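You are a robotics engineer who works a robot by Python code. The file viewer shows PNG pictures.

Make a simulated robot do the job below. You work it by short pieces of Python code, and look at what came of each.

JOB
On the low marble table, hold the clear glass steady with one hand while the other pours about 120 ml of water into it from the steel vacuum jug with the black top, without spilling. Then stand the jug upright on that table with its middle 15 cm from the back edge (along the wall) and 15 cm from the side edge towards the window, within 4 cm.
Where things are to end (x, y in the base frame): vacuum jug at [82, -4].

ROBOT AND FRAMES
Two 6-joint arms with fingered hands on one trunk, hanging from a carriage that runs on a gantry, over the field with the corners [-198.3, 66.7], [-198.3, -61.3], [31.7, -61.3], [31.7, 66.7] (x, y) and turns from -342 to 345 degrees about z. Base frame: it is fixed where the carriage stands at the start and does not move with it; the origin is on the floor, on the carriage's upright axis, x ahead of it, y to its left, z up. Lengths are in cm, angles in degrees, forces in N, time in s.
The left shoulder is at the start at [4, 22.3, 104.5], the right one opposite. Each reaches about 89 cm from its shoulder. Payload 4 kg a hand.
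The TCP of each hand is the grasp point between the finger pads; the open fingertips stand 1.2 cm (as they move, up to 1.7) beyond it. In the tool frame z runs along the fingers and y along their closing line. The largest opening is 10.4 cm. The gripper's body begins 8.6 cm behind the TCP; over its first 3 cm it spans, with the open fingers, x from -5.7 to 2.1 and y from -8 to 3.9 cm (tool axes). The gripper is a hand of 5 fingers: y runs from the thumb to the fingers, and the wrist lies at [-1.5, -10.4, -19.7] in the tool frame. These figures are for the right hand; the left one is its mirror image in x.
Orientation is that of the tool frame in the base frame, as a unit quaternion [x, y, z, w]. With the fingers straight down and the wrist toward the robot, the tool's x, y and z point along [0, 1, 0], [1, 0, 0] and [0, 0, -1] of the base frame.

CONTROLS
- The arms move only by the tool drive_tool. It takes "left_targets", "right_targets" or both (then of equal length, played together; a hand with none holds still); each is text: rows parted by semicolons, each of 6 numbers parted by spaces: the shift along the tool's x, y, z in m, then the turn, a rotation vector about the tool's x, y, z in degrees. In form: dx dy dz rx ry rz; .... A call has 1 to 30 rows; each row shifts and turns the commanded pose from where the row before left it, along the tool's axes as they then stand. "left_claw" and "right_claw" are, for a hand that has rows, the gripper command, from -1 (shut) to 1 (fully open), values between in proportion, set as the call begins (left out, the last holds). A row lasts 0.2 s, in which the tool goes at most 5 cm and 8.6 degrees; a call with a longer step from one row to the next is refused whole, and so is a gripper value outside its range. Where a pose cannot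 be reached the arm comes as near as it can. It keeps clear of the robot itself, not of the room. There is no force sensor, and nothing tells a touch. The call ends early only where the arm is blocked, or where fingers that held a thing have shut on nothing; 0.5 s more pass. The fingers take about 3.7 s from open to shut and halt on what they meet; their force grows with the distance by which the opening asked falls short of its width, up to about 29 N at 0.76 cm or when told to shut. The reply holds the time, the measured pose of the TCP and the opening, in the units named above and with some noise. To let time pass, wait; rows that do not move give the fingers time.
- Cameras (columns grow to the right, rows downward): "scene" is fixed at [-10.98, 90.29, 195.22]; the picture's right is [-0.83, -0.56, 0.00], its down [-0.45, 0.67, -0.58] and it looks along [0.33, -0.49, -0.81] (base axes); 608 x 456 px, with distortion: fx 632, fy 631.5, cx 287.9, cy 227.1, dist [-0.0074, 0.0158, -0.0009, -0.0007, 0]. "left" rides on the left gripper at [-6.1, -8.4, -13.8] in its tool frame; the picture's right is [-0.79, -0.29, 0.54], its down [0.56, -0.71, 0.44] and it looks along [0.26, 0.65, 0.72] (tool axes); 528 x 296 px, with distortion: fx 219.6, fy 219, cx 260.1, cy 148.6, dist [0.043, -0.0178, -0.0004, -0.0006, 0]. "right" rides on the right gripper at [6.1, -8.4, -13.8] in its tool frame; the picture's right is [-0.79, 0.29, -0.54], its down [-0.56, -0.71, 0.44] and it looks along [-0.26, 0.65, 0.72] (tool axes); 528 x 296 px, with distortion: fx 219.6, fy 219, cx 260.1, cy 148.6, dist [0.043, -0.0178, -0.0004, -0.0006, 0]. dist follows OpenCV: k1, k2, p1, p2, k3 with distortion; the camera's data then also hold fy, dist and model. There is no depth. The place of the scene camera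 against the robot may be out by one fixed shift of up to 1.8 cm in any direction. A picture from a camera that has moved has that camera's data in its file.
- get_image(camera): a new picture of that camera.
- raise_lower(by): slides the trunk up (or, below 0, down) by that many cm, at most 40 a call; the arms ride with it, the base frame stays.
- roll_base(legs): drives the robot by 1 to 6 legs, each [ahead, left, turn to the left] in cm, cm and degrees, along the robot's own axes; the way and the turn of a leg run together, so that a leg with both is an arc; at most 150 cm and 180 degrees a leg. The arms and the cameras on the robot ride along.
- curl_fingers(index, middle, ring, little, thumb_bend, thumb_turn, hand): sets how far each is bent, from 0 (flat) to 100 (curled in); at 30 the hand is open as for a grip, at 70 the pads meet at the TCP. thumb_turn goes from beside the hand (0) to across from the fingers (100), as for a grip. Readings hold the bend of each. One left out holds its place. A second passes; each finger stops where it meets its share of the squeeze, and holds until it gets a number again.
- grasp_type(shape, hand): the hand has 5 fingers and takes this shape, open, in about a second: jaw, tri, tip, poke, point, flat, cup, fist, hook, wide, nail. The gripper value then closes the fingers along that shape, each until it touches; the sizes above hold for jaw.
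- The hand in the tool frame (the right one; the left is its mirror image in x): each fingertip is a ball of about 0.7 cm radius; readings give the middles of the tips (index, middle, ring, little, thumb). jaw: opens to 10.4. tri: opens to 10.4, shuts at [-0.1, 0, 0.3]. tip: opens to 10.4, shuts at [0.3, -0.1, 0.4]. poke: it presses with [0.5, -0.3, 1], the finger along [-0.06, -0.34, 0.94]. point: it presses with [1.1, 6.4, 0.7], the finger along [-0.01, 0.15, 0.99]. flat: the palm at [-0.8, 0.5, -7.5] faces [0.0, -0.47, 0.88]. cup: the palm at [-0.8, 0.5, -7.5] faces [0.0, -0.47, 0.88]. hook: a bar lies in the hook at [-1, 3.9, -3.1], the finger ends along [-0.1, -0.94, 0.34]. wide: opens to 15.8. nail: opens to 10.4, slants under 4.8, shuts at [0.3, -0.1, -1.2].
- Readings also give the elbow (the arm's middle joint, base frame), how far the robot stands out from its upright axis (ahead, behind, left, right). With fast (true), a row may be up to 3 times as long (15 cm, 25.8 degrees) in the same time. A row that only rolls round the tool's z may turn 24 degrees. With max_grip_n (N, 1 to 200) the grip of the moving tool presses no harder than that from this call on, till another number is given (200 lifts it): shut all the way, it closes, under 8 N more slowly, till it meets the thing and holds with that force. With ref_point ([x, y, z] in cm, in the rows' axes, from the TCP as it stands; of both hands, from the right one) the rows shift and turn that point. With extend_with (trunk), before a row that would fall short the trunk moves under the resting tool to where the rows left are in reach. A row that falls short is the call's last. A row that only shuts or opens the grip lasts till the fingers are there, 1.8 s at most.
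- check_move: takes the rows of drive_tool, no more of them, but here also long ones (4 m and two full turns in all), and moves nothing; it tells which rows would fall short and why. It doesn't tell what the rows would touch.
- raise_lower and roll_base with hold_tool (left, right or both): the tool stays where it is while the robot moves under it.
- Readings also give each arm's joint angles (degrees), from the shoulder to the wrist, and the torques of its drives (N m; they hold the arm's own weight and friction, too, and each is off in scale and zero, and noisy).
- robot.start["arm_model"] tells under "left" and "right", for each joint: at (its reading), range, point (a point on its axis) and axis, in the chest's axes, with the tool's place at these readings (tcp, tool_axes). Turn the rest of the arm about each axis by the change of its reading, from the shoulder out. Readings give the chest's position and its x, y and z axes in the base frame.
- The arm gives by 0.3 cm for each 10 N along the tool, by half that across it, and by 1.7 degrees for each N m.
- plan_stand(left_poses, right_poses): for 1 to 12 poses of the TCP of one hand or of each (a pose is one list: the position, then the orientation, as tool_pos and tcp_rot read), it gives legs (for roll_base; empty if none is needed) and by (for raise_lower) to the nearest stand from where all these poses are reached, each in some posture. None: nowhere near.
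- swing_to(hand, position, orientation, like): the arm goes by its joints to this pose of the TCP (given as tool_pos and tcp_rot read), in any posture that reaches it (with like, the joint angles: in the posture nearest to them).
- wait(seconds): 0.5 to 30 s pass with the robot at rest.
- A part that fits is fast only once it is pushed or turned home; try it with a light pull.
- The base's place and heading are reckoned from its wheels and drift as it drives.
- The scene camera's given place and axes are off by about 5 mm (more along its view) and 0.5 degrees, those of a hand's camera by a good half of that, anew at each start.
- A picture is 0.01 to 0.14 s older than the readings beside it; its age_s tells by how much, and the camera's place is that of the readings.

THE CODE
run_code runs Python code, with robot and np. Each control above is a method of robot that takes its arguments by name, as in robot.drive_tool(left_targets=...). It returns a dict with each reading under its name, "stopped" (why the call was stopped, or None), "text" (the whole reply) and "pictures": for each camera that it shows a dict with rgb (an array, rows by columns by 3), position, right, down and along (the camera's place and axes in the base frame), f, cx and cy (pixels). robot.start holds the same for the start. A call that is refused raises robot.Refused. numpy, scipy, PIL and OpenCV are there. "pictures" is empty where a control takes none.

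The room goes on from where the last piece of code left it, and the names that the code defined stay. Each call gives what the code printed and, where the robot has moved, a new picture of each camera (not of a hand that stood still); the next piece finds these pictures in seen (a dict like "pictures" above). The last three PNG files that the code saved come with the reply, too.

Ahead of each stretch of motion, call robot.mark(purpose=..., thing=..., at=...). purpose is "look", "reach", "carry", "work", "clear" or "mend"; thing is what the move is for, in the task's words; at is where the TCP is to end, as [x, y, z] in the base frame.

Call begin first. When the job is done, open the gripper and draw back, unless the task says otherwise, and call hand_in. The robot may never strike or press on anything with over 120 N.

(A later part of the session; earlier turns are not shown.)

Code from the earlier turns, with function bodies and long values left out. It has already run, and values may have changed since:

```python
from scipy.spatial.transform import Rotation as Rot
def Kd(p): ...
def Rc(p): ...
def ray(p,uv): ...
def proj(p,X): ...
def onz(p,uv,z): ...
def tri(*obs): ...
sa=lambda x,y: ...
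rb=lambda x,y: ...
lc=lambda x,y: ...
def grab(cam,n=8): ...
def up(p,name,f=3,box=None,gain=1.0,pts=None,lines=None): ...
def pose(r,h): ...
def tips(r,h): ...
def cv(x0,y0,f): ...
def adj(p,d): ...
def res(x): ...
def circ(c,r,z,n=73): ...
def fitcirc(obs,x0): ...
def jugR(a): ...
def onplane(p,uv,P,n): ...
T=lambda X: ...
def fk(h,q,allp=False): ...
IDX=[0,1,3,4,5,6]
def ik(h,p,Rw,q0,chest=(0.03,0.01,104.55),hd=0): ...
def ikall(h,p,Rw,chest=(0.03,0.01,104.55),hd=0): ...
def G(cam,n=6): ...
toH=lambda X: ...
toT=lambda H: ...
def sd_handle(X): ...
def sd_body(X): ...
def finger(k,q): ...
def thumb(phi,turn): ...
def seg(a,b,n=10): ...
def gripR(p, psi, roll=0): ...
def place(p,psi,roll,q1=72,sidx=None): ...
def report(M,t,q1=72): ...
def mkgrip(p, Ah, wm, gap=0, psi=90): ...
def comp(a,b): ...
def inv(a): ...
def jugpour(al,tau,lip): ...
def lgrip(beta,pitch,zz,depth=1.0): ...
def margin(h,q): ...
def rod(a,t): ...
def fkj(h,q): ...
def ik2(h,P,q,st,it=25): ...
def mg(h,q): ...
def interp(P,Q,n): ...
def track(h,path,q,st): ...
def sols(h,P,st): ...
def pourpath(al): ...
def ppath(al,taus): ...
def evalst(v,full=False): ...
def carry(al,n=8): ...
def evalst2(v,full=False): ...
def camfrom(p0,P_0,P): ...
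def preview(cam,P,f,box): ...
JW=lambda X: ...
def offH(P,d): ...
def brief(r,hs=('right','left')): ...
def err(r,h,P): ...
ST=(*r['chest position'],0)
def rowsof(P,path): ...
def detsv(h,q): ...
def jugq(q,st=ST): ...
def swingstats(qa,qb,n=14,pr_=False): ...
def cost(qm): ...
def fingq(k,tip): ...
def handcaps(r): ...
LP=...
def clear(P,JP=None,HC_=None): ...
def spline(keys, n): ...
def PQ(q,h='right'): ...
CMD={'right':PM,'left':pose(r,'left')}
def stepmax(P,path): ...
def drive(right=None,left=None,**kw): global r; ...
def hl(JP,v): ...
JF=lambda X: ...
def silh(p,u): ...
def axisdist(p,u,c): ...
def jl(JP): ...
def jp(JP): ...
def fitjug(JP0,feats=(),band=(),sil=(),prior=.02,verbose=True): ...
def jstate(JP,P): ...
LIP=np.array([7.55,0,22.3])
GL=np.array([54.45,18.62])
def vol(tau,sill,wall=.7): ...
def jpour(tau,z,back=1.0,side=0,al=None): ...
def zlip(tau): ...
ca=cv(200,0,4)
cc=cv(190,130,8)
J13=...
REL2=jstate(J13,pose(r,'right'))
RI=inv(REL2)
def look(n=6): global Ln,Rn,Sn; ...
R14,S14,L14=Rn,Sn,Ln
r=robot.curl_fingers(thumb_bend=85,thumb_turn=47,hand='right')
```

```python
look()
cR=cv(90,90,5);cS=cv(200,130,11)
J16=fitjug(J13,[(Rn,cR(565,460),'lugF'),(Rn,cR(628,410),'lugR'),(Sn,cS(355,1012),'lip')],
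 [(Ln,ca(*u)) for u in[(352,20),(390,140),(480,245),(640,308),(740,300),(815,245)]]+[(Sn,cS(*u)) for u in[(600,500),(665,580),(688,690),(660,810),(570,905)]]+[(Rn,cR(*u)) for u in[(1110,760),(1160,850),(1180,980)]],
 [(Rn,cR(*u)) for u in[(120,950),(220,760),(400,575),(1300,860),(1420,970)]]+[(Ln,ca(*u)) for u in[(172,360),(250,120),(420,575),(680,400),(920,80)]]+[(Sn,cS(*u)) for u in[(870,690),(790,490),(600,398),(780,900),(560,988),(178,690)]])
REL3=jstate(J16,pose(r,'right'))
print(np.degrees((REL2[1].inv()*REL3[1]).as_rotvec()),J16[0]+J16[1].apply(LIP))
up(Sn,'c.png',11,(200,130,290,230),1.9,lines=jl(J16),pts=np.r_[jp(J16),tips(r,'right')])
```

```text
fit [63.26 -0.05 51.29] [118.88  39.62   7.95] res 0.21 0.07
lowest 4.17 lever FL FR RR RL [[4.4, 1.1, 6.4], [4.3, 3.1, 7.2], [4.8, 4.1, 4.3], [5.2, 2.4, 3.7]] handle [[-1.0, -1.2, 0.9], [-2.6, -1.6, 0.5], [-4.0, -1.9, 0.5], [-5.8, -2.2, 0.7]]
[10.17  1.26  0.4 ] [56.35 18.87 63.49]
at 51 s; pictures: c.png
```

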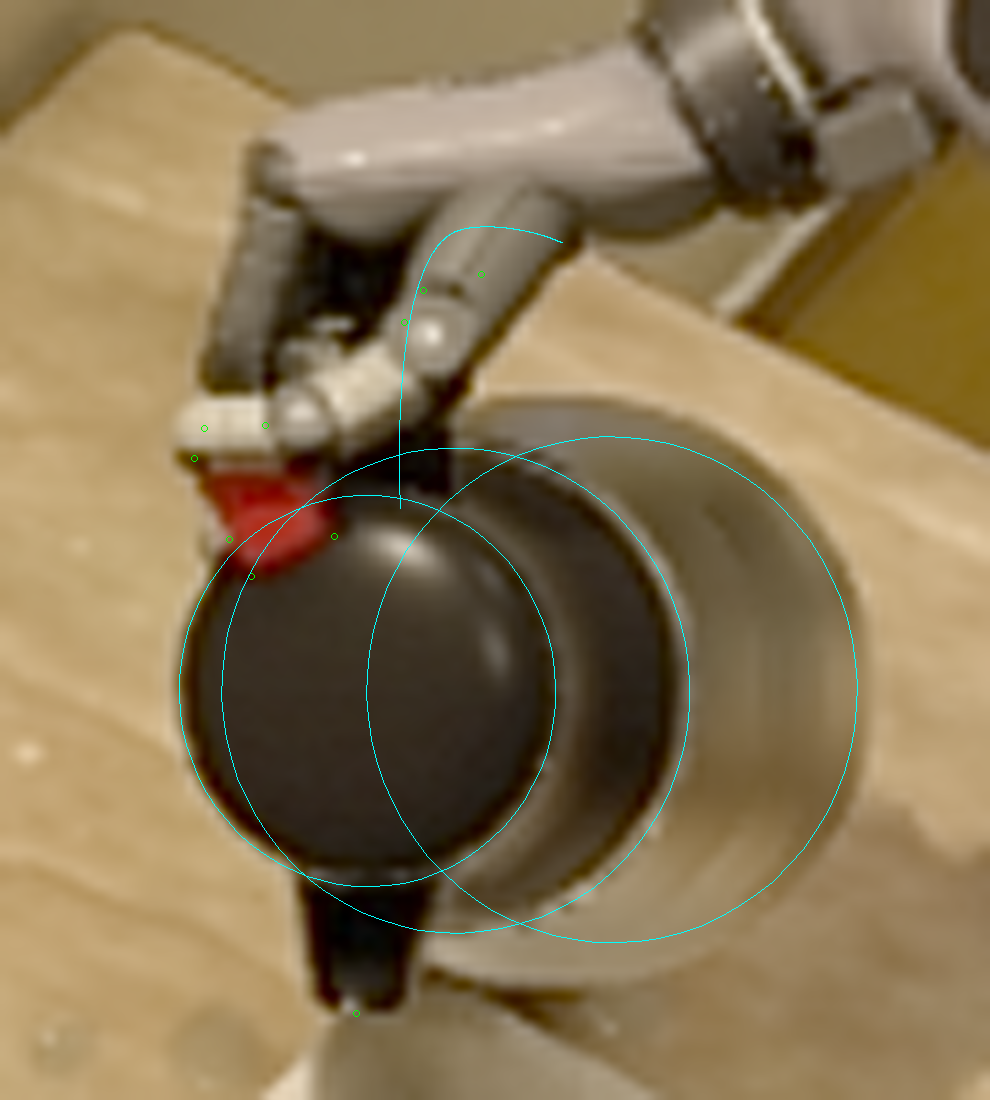

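```python
qn=np.array(r['right_joint angles'])[IDX]
for al in(120,128,136):
    pp=[comp(jpour(t,zlip(t),1.2,al=al),inv(REL3)) for t in(52,62,70,76,82,88,94)]
    m,sv,qs=track('right',pp,qn,ST);print(al,[q.round().tolist() for q in qs[::2]])
    print(robot.check_move(right_targets=rowsof(CMD['right'],pp))['text'][:110])
```

```text
120 [[35.0, 14.0, 99.0, 64.0, -81.0, -5.0], [32.0, 3.0, 108.0, 43.0, -88.0, -16.0], [32.0, -8.0, 113.0, 27.0, -95.0, -27.0], [31.0, -21.0, 115.0, 8.0, -96.0, -42.0]]
right hand would fall short: row 7 (row 7: the arm would meet the robot's body; short by 0.8 cm and 4.0 degree
128 [[41.0, 13.0, 90.0, 69.0, -86.0, -13.0], [36.0, 4.0, 102.0, 51.0, -90.0, -22.0], [34.0, -5.0, 109.0, 36.0, -96.0, -30.0], [32.0, -17.0, 114.0, 18.0, -99.0, -44.0]]
every row is in reach
right fingertips at the last pose, as now bent (base frame): [[58.6, 19.9, 66.8], [56.5,
136 [[46.0, 11.0, 80.0, 73.0, -91.0, -20.0], [40.0, 4.0, 96.0, 57.0, -93.0, -27.0], [37.0, -3.0, 105.0, 44.0, -98.0, -34.0], [34.0, -13.0, 113.0, 28.0, -101.0, -45.0]]
every row is in reach
right fingertips at the last pose, as now bent (base frame): [[58.3, 20.5, 66.8], [56.7,
at 51 s; pictures: scene
```

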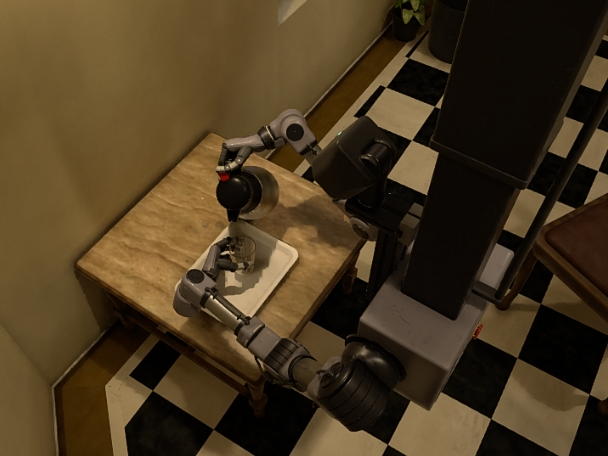

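```python
AL=121
RELc=comp(inv(CMD['right']),J16)
Jt=jpour(52,zlip(52)+.3,1.5)
rp=[comp(J,inv(RELc)) for J in spline([J16,Jt],12)]
robot.mark(purpose="work",thing="vacuum jug",at=rp[-1][0].round(1).tolist())
R16,S16=Rn,Sn
drive(right=rp);brief(r);print(toH(r['right_fingertips']).round(2).tolist())
look()
def show(J):
    up(Ln,'a.png',4,(200,0,528,296),2.2,lines=jl(J),pts=jp(J))
    up(Rn,'b.png',3,(90,90,380,296),2.4)
    up(Sn,'c.png',8,(190,130,330,290),1.8,lines=jl(J)[1:3],pts=jp(J))
show(Jt)
```

```text
t 53.7 stopped None chest [-0.11, 28.17, 87.04]
  right [62.26, 11.89, 67.51] [36.3, 13.9, 0.0, 97.6, 64.9, -81.6, -5.9] tq [25.76, 4.41, 0.08, 10.76, 0.84, 2.59, -0.12] bend [70.0, 99.0, 100.0, 100.0, 78.0, 53.0] 3.29
  left [53.98, 17.99, 49.95] [30.7, -14.3, 0.0, 66.0, 61.0, -79.9, -1.4] tq [15.31, -5.31, -1.37, 7.46, 0.86, 0.16, 0.03] bend [48.0, 48.0, 49.0, 53.0, 50.0, 99.0] 5.61
[[0.55, 4.08, 6.8], [-1.0, -0.53, 2.29], [-2.64, -1.06, 1.72], [-4.01, -2.17, 1.64], [4.67, 3.13, 4.45]]
at 54 s; pictures: scene, right, a.png, b.png, c.png
```

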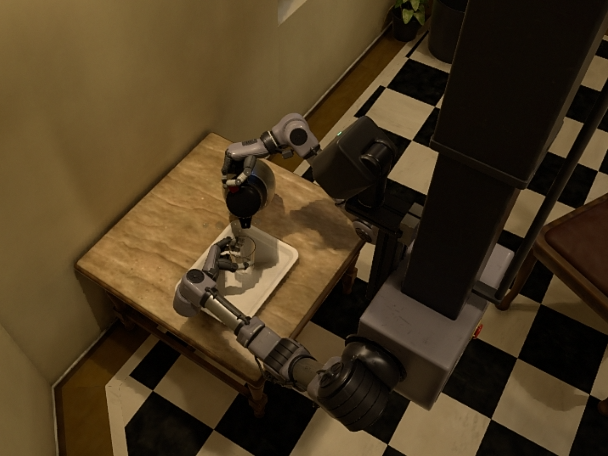

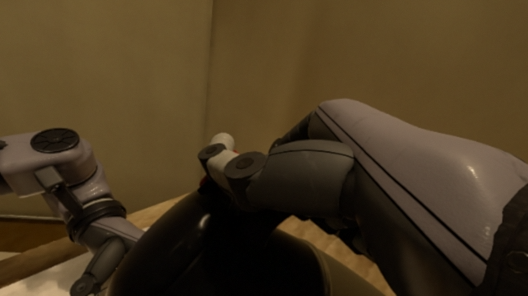

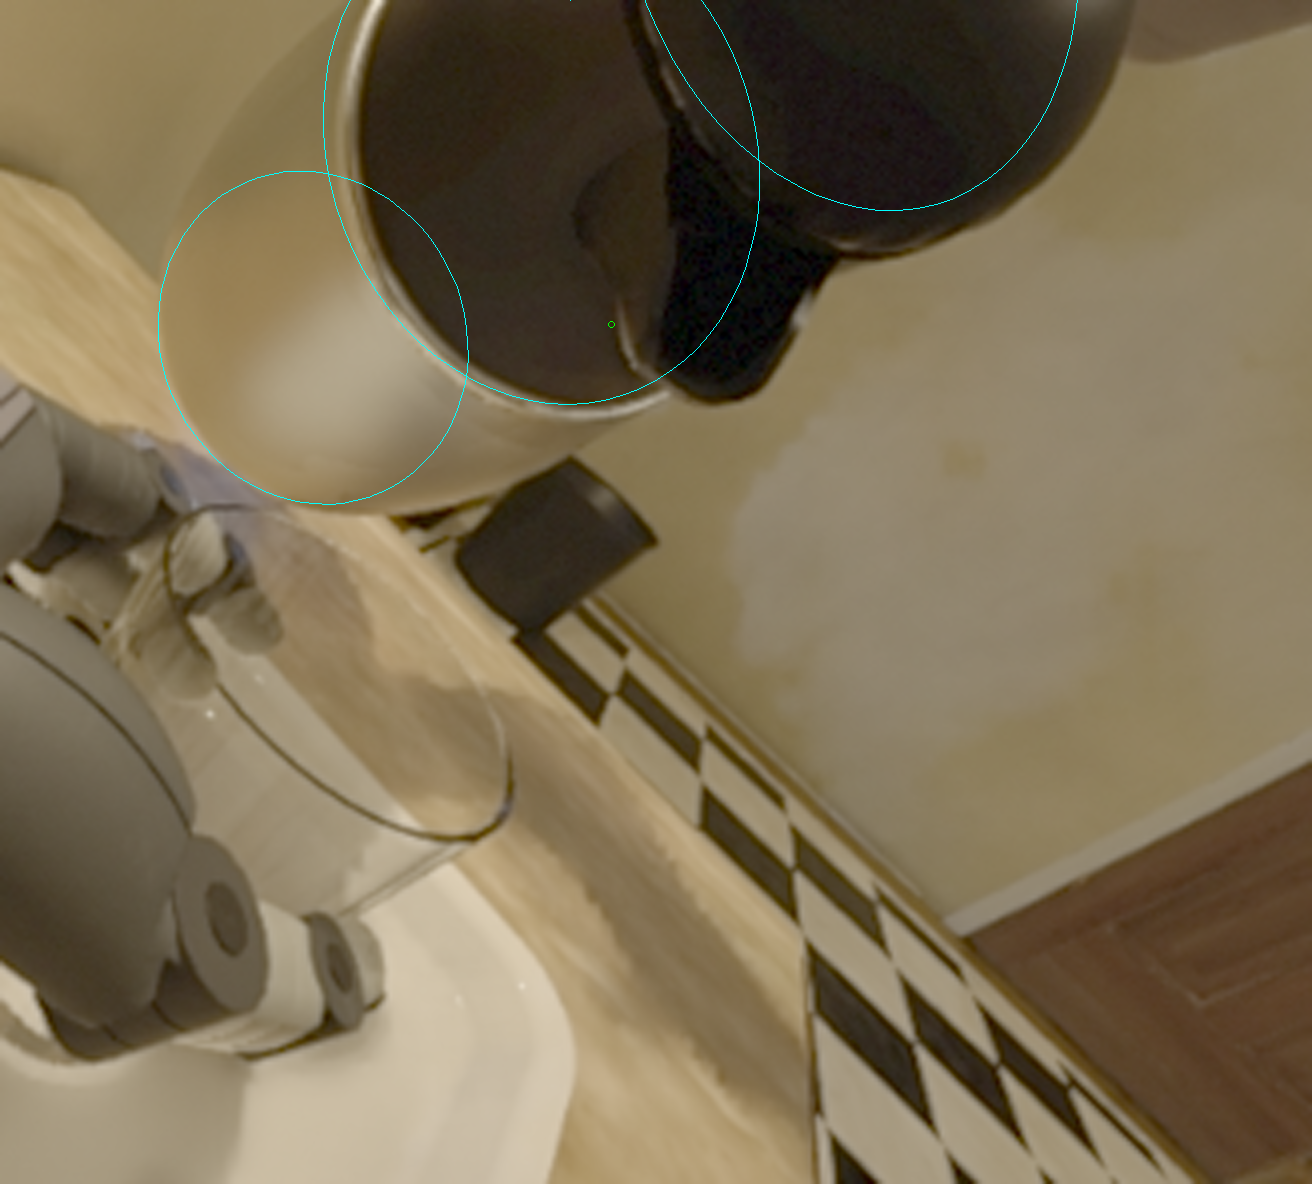

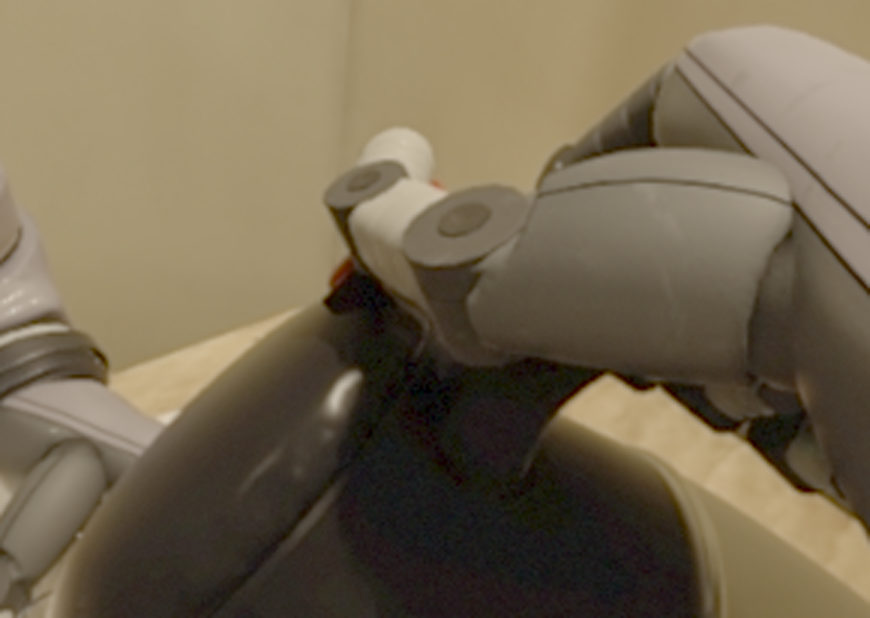

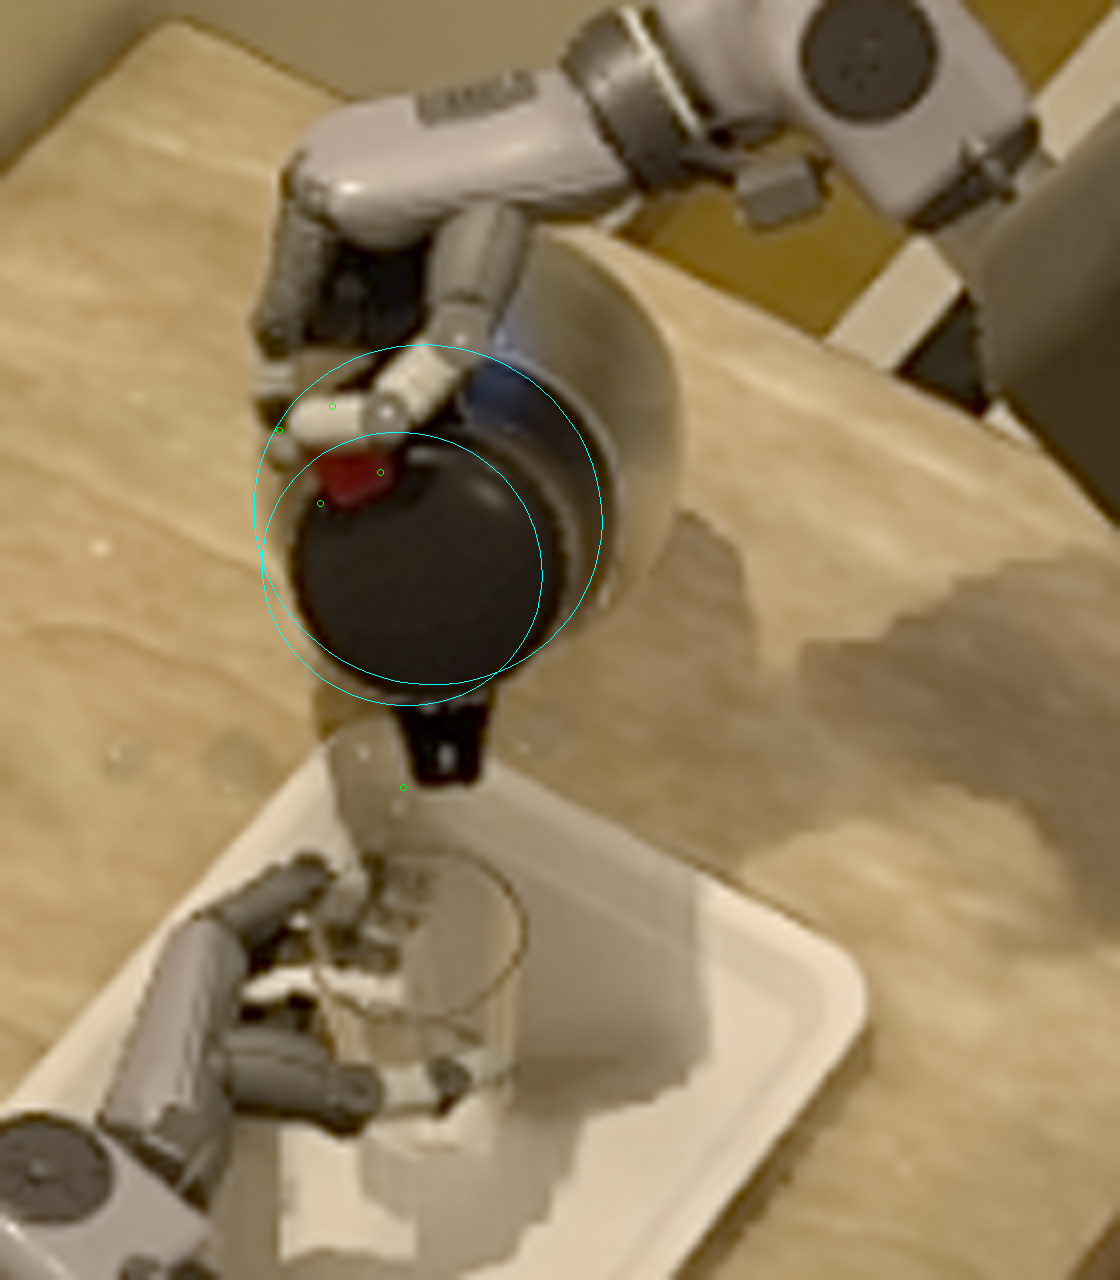

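```python
c3=cv(90,90,3)
J17=fitjug(Jt,[(Rn,c3(325,300),'lugF'),(Sn,cc(446,783),'lip'),(Ln,ca(685,392),'lip')],
 [(Ln,ca(*u)) for u in[(372,10),(348,120),(385,280),(470,378),(570,412),(660,400)]]+[(Sn,cc(*u)) for u in[(510,358),(570,405),(615,490),(603,600)]]+[(Rn,c3(*u)) for u in[(660,465),(700,530),(712,600)]],
 [(Rn,c3(*u)) for u in[(50,600),(150,445),(250,345),(770,525),(850,590)]]+[(Ln,ca(*u)) for u in[(158,300),(230,120),(350,515),(550,467),(1040,185),(1120,65)]]+[(Sn,cc(*u)) for u in[(683,420),(640,290),(560,233),(655,555)]])
jstate(J17,pose(r,'right'))
def lipoff(X): return np.r_[jugR(-AL).apply(X-np.r_[GL,0])]
print(lipoff(J17[0]+J17[1].apply(LIP)),tri((Sn,cc(446,783)),(Ln,ca(685,392))))
fc=fitcirc([(Ln,[ca(*u) for u in[(168,570),(190,518),(240,506),(430,625),(497,725),(512,790),(490,830),(440,837),(360,808),(270,745),(220,688)]]),(Sn,[cc(*u) for u in[(440,852),(500,880),(525,935),(490,998),(440,1018),(360,1005)]])],[54,18,53.5,3.6]);print(fc)
show(J17)
```

```text
fit [66.58 -2.11 52.33] [131.06  53.06   6.91] res 0.21 0.09
lowest 4.16 lever FL FR RR RL [[4.6, 0.8, 6.7], [4.5, 2.8, 7.8], [5.2, 4.0, 5.0], [5.4, 2.4, 4.1]] handle [[-1.0, -0.6, 0.9], [-2.6, -0.9, 0.5], [-4.0, -1.1, 0.5], [-5.8, -1.4, 0.6]]
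[-1.65  1.52 59.6 ] (array([53.97, 16.43, 59.76]), [0.17, 0.17])
(array([54.38, 18.53, 53.39,  3.6 ]), array([ 0.08,  0.04,  0.09,  0.02,  0.01,  0.02, -0.02, -0.06, -0.06,
        0.06,  0.07, -0.19, -0.06,  0.13,  0.13, -0.02, -0.22]))
at 54 s; pictures: a.png, b.png, c.png
```

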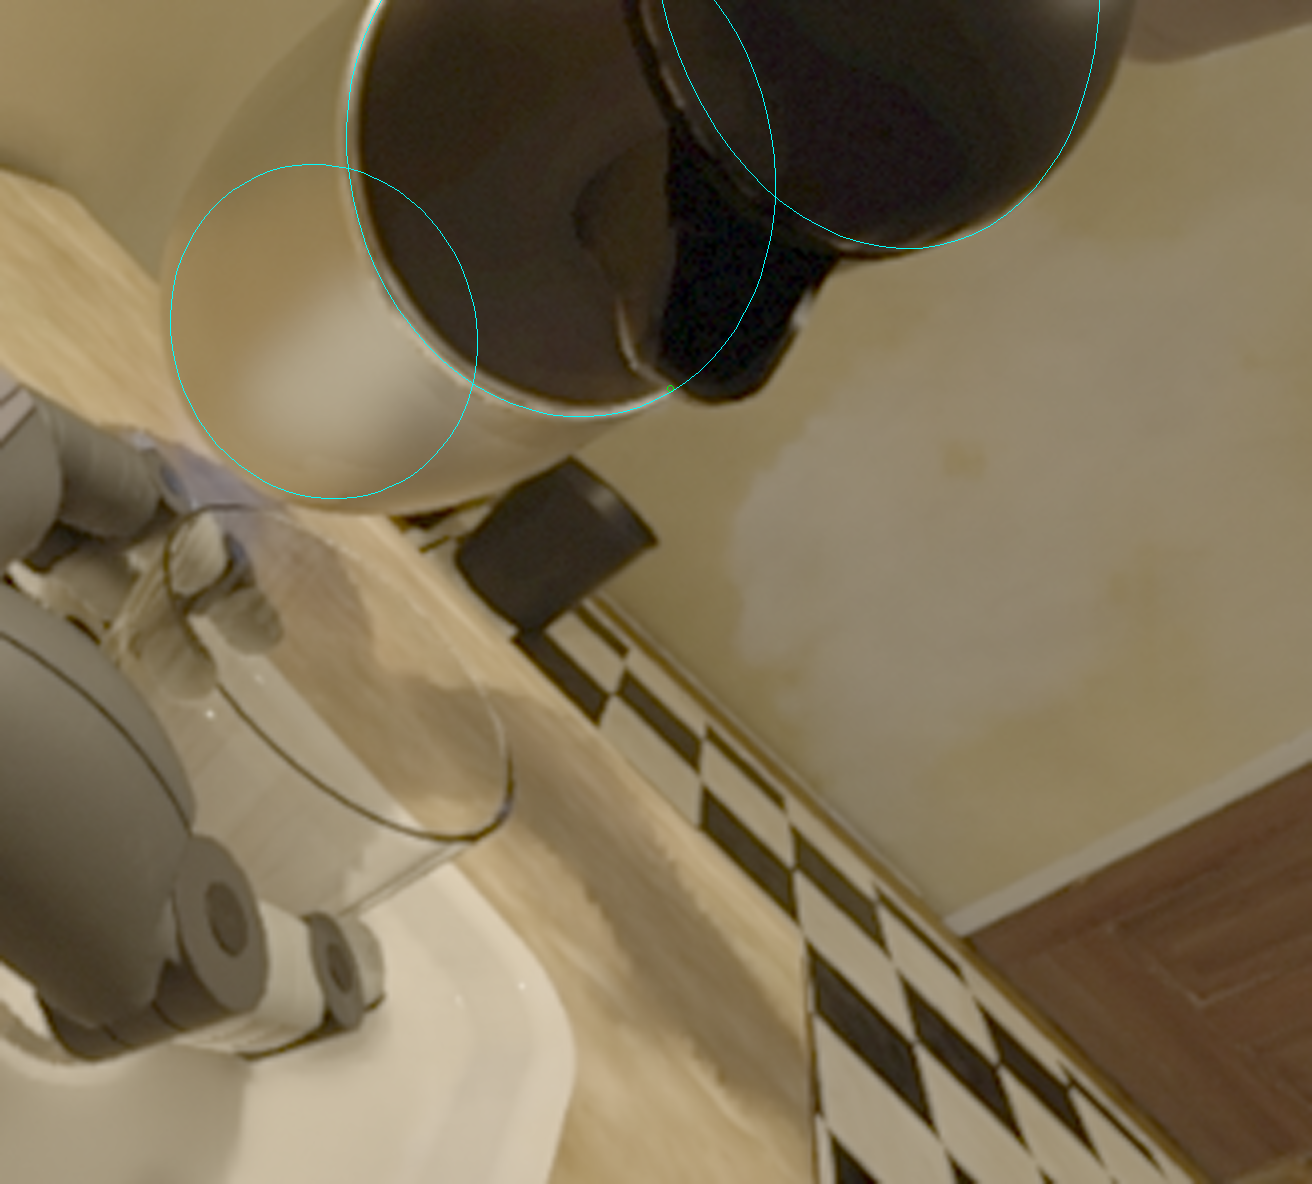

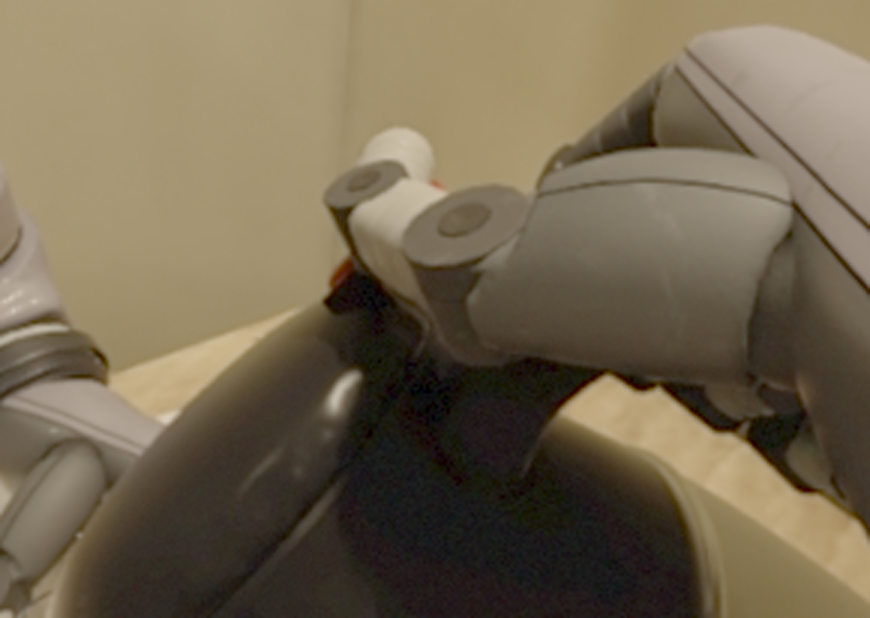

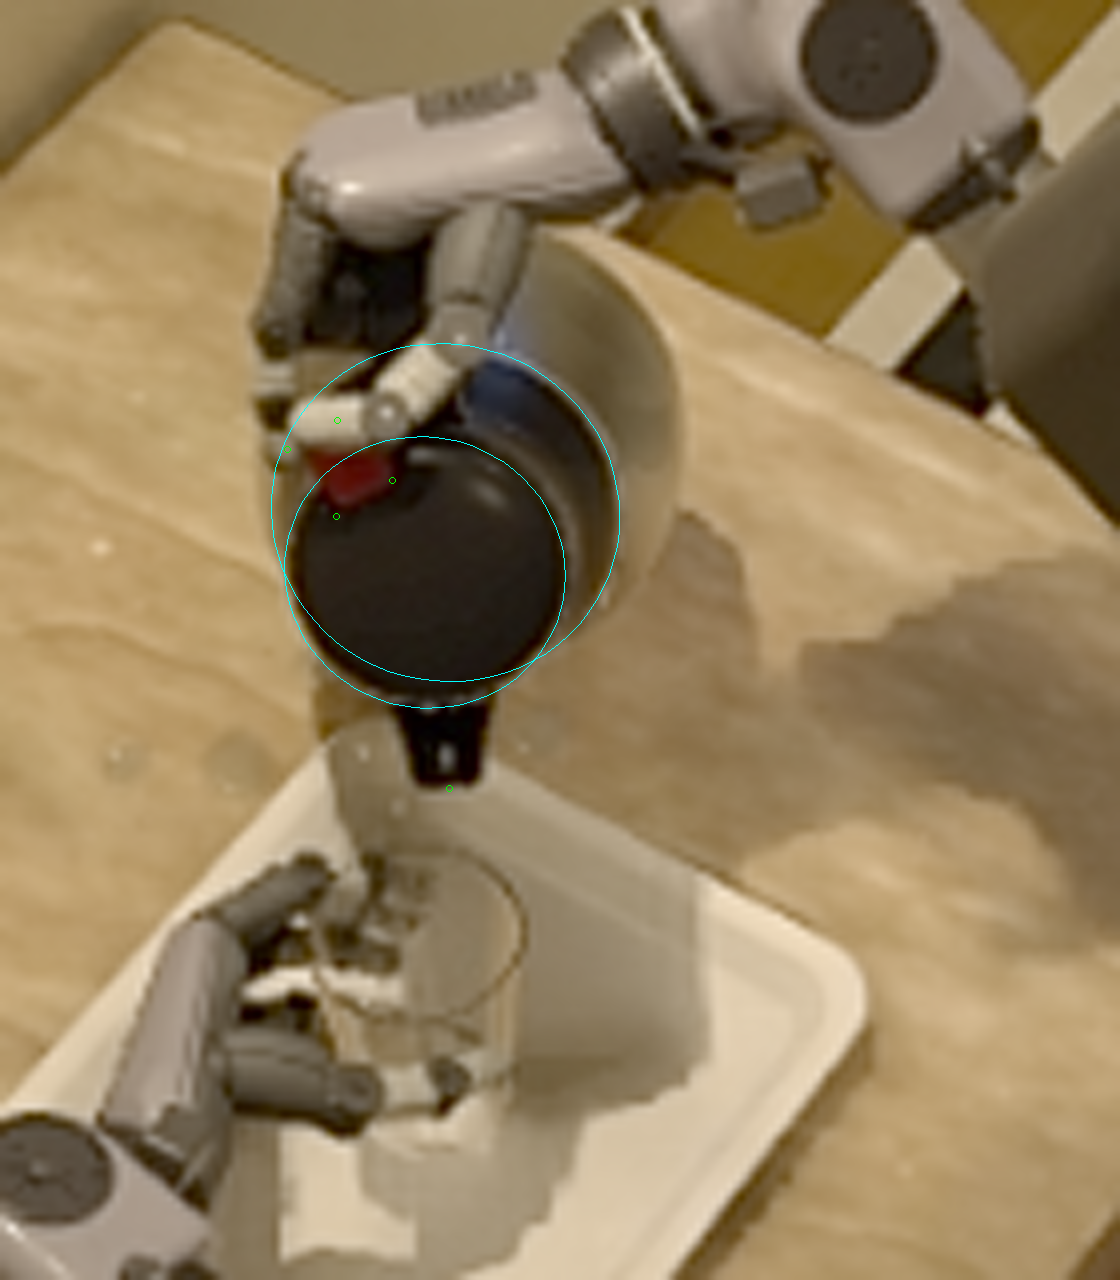

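```python
GL=np.array([54.40,18.55]);AL=122.5
def tiltof(J): return np.degrees(np.arccos(J[1].apply([0,0,1])[2]))
Jcur=J17;RELc=comp(inv(CMD['right']),Jcur)
def target(tau,back=1.0,side=0,z=None):
    J=comp(CMD['right'],RELc)
    Rn_=Rot.from_rotvec(jugR(AL).apply([0,1,0])*np.radians(tau-tiltof(J)))*J[1]
    lip=np.r_[GL,z or zlip(tau)]+jugR(AL).apply([-back,side,0])
    return lip-Rn_.apply(LIP),Rn_
LOG=[]
def tilt(tau,n,**kw):
    global Jt
    Jt=target(tau,**kw);J=comp(CMD['right'],RELc)
    a=(J[0]+J[1].apply(LIP),J[1]);b=(Jt[0]+Jt[1].apply(LIP),Jt[1])
    drive(right=[comp((P[0]-P[1].apply(LIP),P[1]),inv(RELc)) for P in interp(a,b,n)])
    LOG.append((r['t'],tau,r['right_joint torques']))
def show2():
    lip=Jt[0]+Jt[1].apply(LIP)
    up(Ln,'a.png',5,(170,40,420,290),1.9,pts=[lip])
    up(Sn,'c.png',7,(205,150,295,290),1.7,pts=[lip])
L17,S17=Ln,Sn
tilt(58,6);look(2);brief(r,['right']);print(toH(r['right_fingertips']).round(2).tolist());show2()
```

```text
t 55.4 stopped None chest [-0.11, 28.2, 87.04]
  right [62.84, 13.76, 65.98] [36.1, 9.0, 0.0, 97.6, 57.7, -82.6, -9.8] tq [27.07, 2.99, -0.3, 11.08, 0.7, 2.34, -0.24] bend [70.0, 100.0, 98.0, 100.0, 82.0, 50.0] 3.58
[[0.55, 4.08, 6.8], [-1.0, -0.53, 2.29], [-2.68, -0.25, 1.85], [-4.04, -2.28, 1.75], [4.9, 3.19, 4.2]]
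at 55 s; pictures: scene, right, a.png, c.png
```

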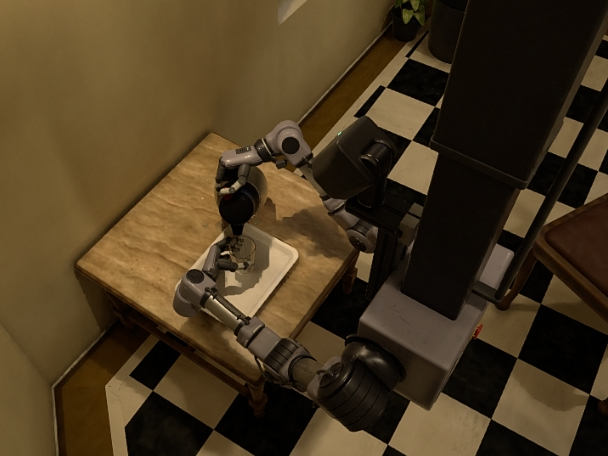

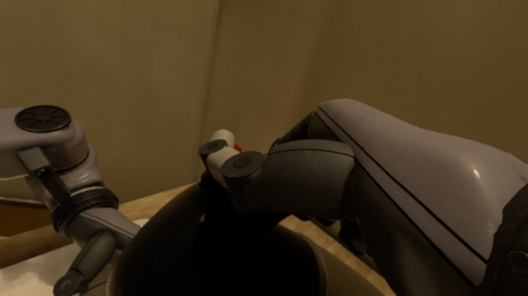

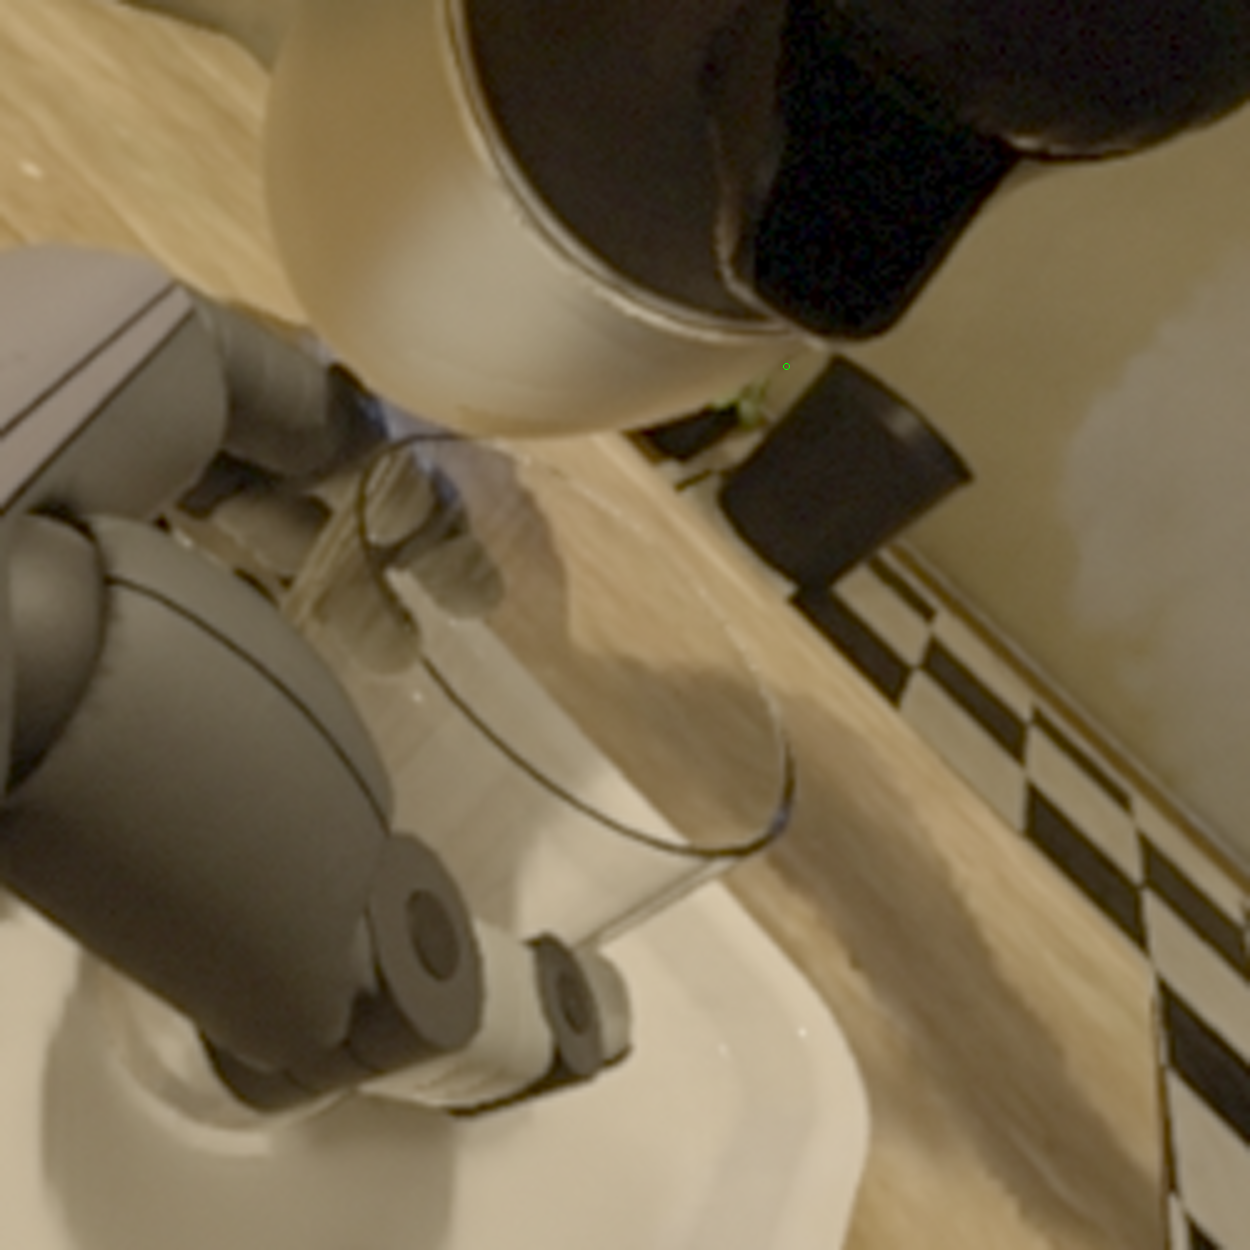

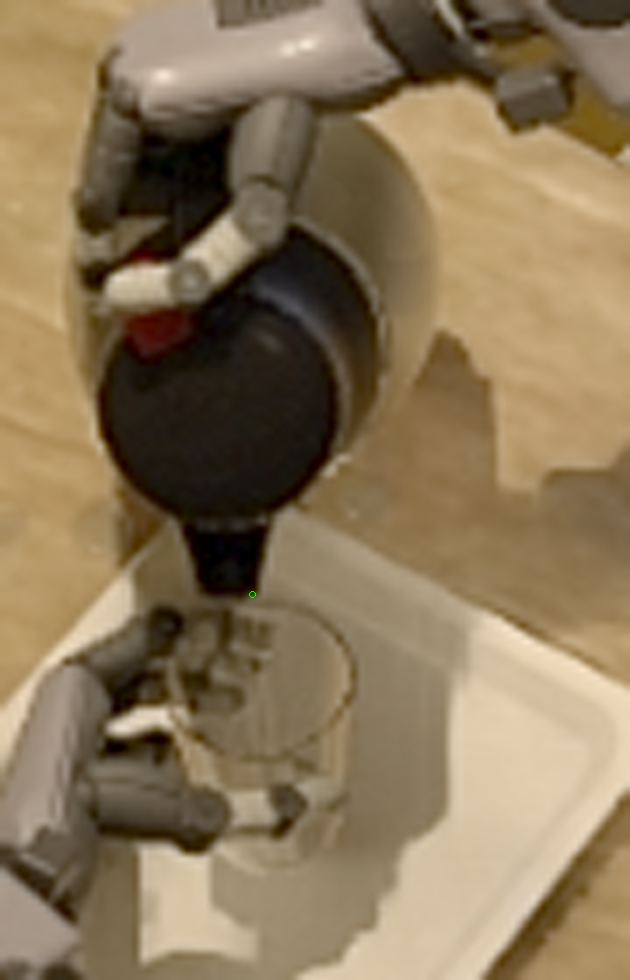

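```python
look(8)
up(Rn,'b.png',10,(150,110,290,230),3.0,pts=tips(r,'right'))
up(Ln,'a.png',4,(200,0,528,296),2.2)
up(Sn,'c.png',8,(190,130,330,290),1.8)
```

```text
at 55 s; pictures: b.png, a.png, c.png
```

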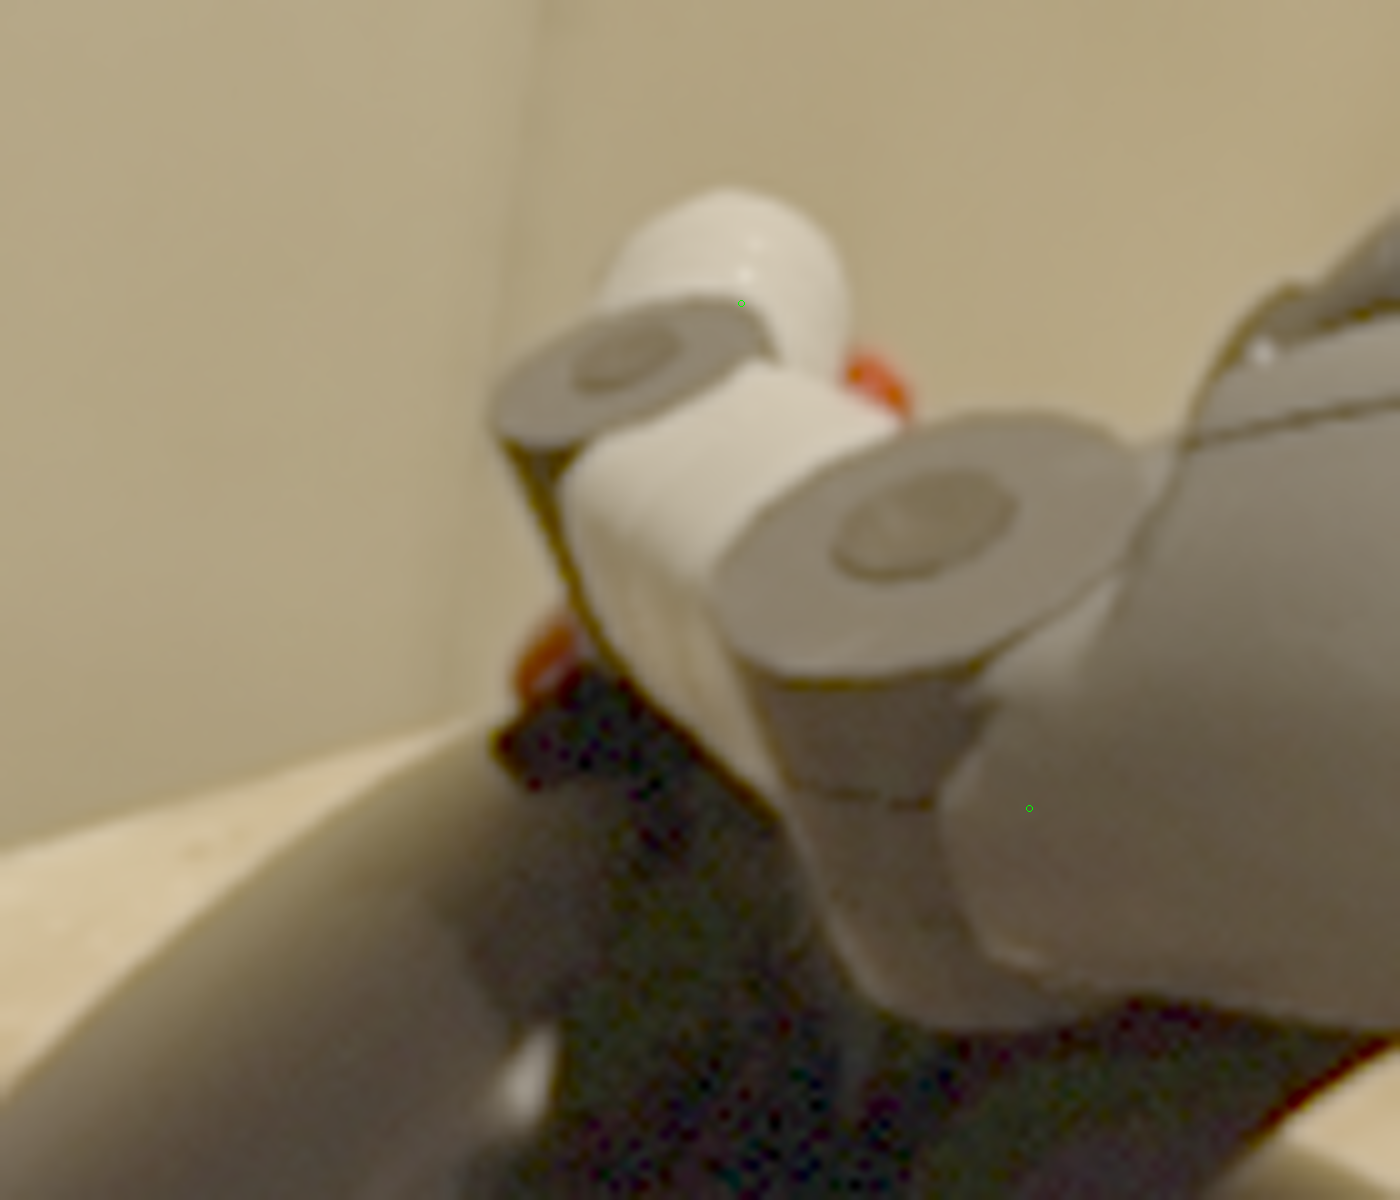

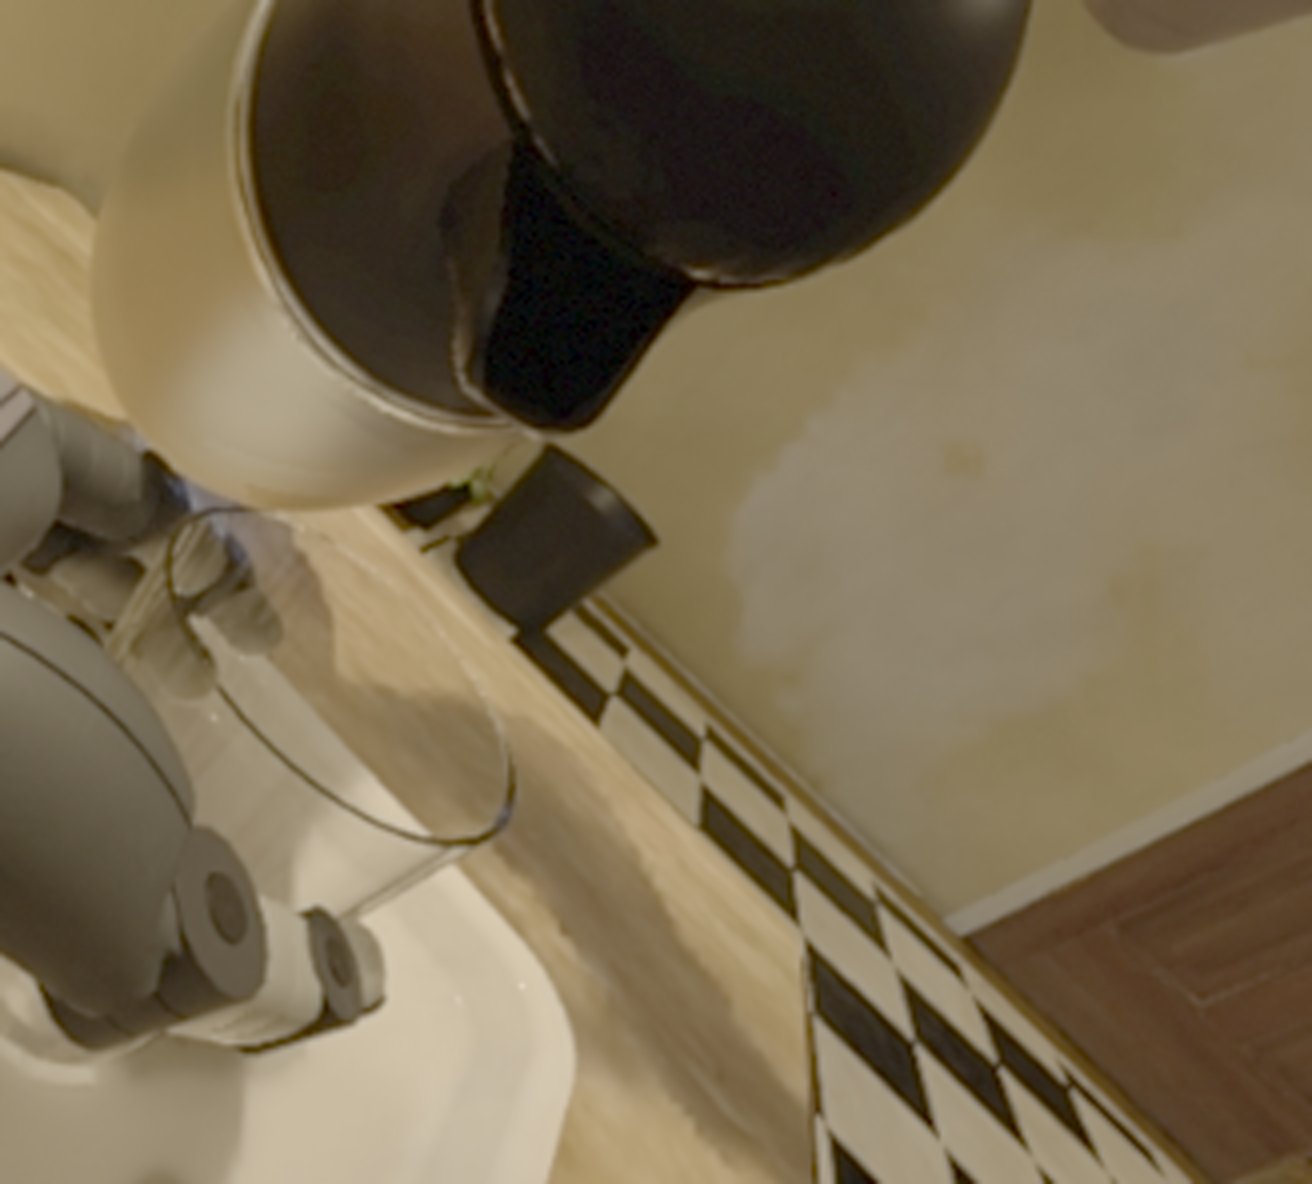

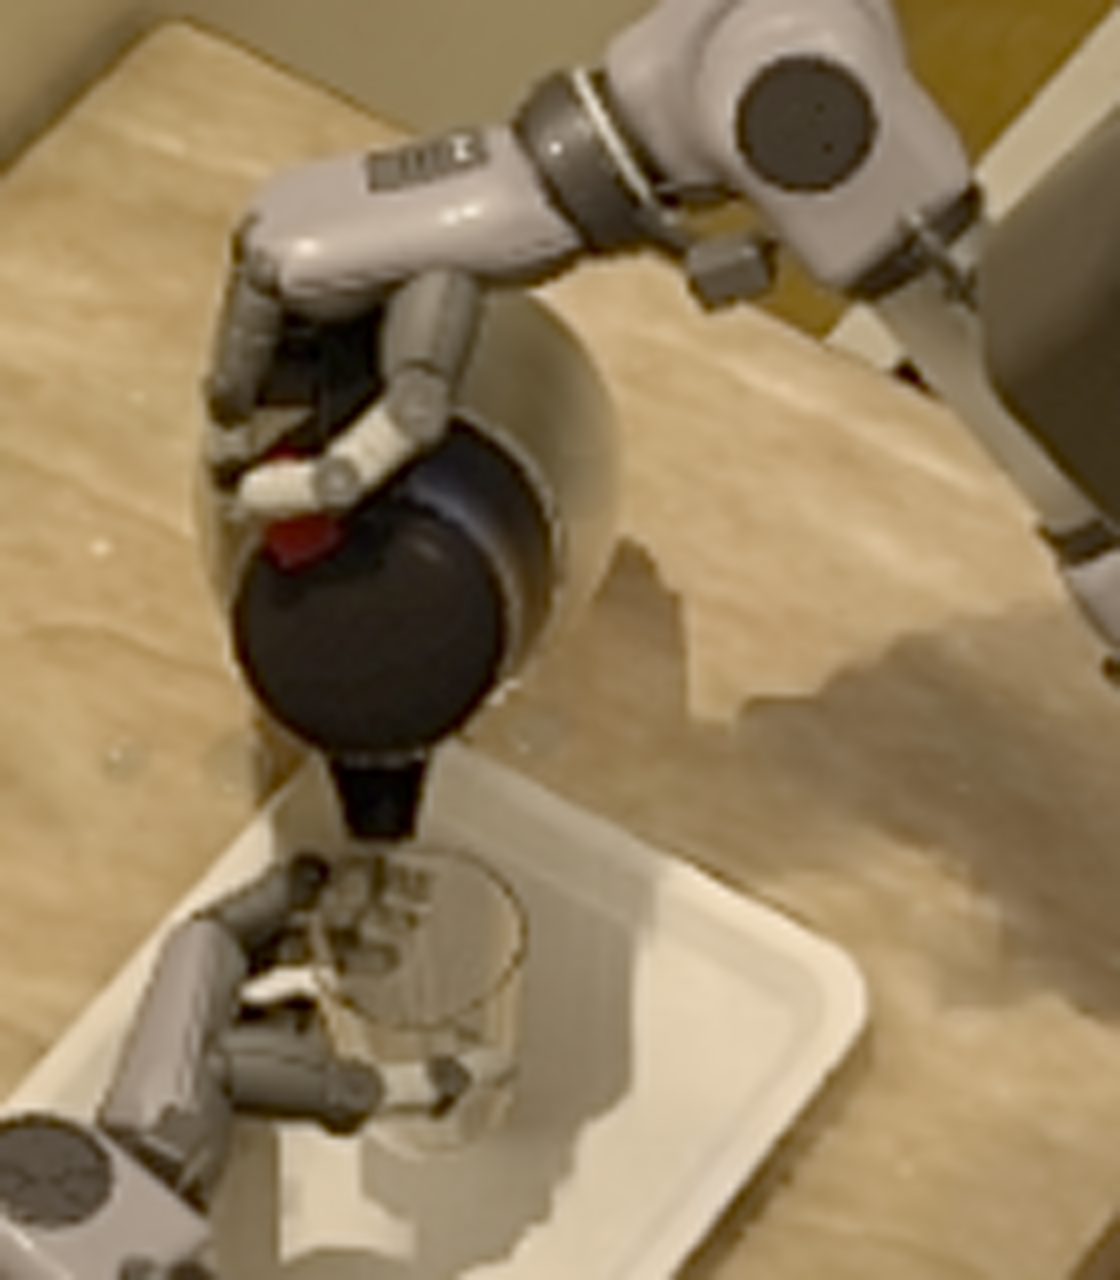

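```python
cz=cv(150,110,10)
J18=fitjug(Jt,[(Rn,cz(490,738),'lugF'),(Sn,cc(381,838),'lip'),(Ln,ca(522,418),'lip')],
 [(Ln,ca(*u)) for u in[(262,10),(236,140),(275,290),(360,385),(470,423)]]+[(Sn,cc(*u)) for u in[(470,415),(530,470),(558,560),(510,690)]],
 [(Rn,cz(*u)) for u in[(10,1085),(200,905),(400,755)]]+[(Ln,ca(*u)) for u in[(92,280),(160,110),(320,508),(440,478),(920,215),(1020,55)]]+[(Sn,cc(*u)) for u in[(622,460),(580,335),(585,600),(194,490)]])
jstate(J18,pose(r,'right'));print(tiltof(J18),lipoff(J18[0]+J18[1].apply(LIP)))
rad_=np.array([-np.cos(np.radians(26)),-np.sin(np.radians(26)),0]);HG=rad_*3.95+[0,0,24.6];hax=np.cross([0,0,1],rad_)
def levpts(g): return HG+Rot.from_rotvec(hax*np.radians(g)).apply(LP.reshape(8,10,3)[[0,0,7,7,0],[0,9,9,0,0]]-HG)
up(Rn,'b.png',7,(150,110,290,230),3.0,lines=[J18[0]+J18[1].apply(levpts(g)) for g in(0,15,30)])
up(R14,'a.png',7,(150,110,290,230),3.0,lines=[J13[0]+J13[1].apply(levpts(g)) for g in(0,)])
```

```text
fit [68.14 -0.19 51.61] [126.86  55.56   2.31] res 0.25 0.1
lowest 3.29 lever FL FR RR RL [[4.7, 0.9, 6.3], [4.7, 2.9, 7.2], [5.3, 4.0, 4.4], [5.5, 2.3, 3.6]] handle [[-1.0, -0.7, 0.7], [-2.6, -1.0, 0.4], [-4.0, -1.2, 0.4], [-5.8, -1.5, 0.6]]
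55.58804762942054 [-0.54 -0.69 57.99]
at 55 s; pictures: b.png, a.png
```

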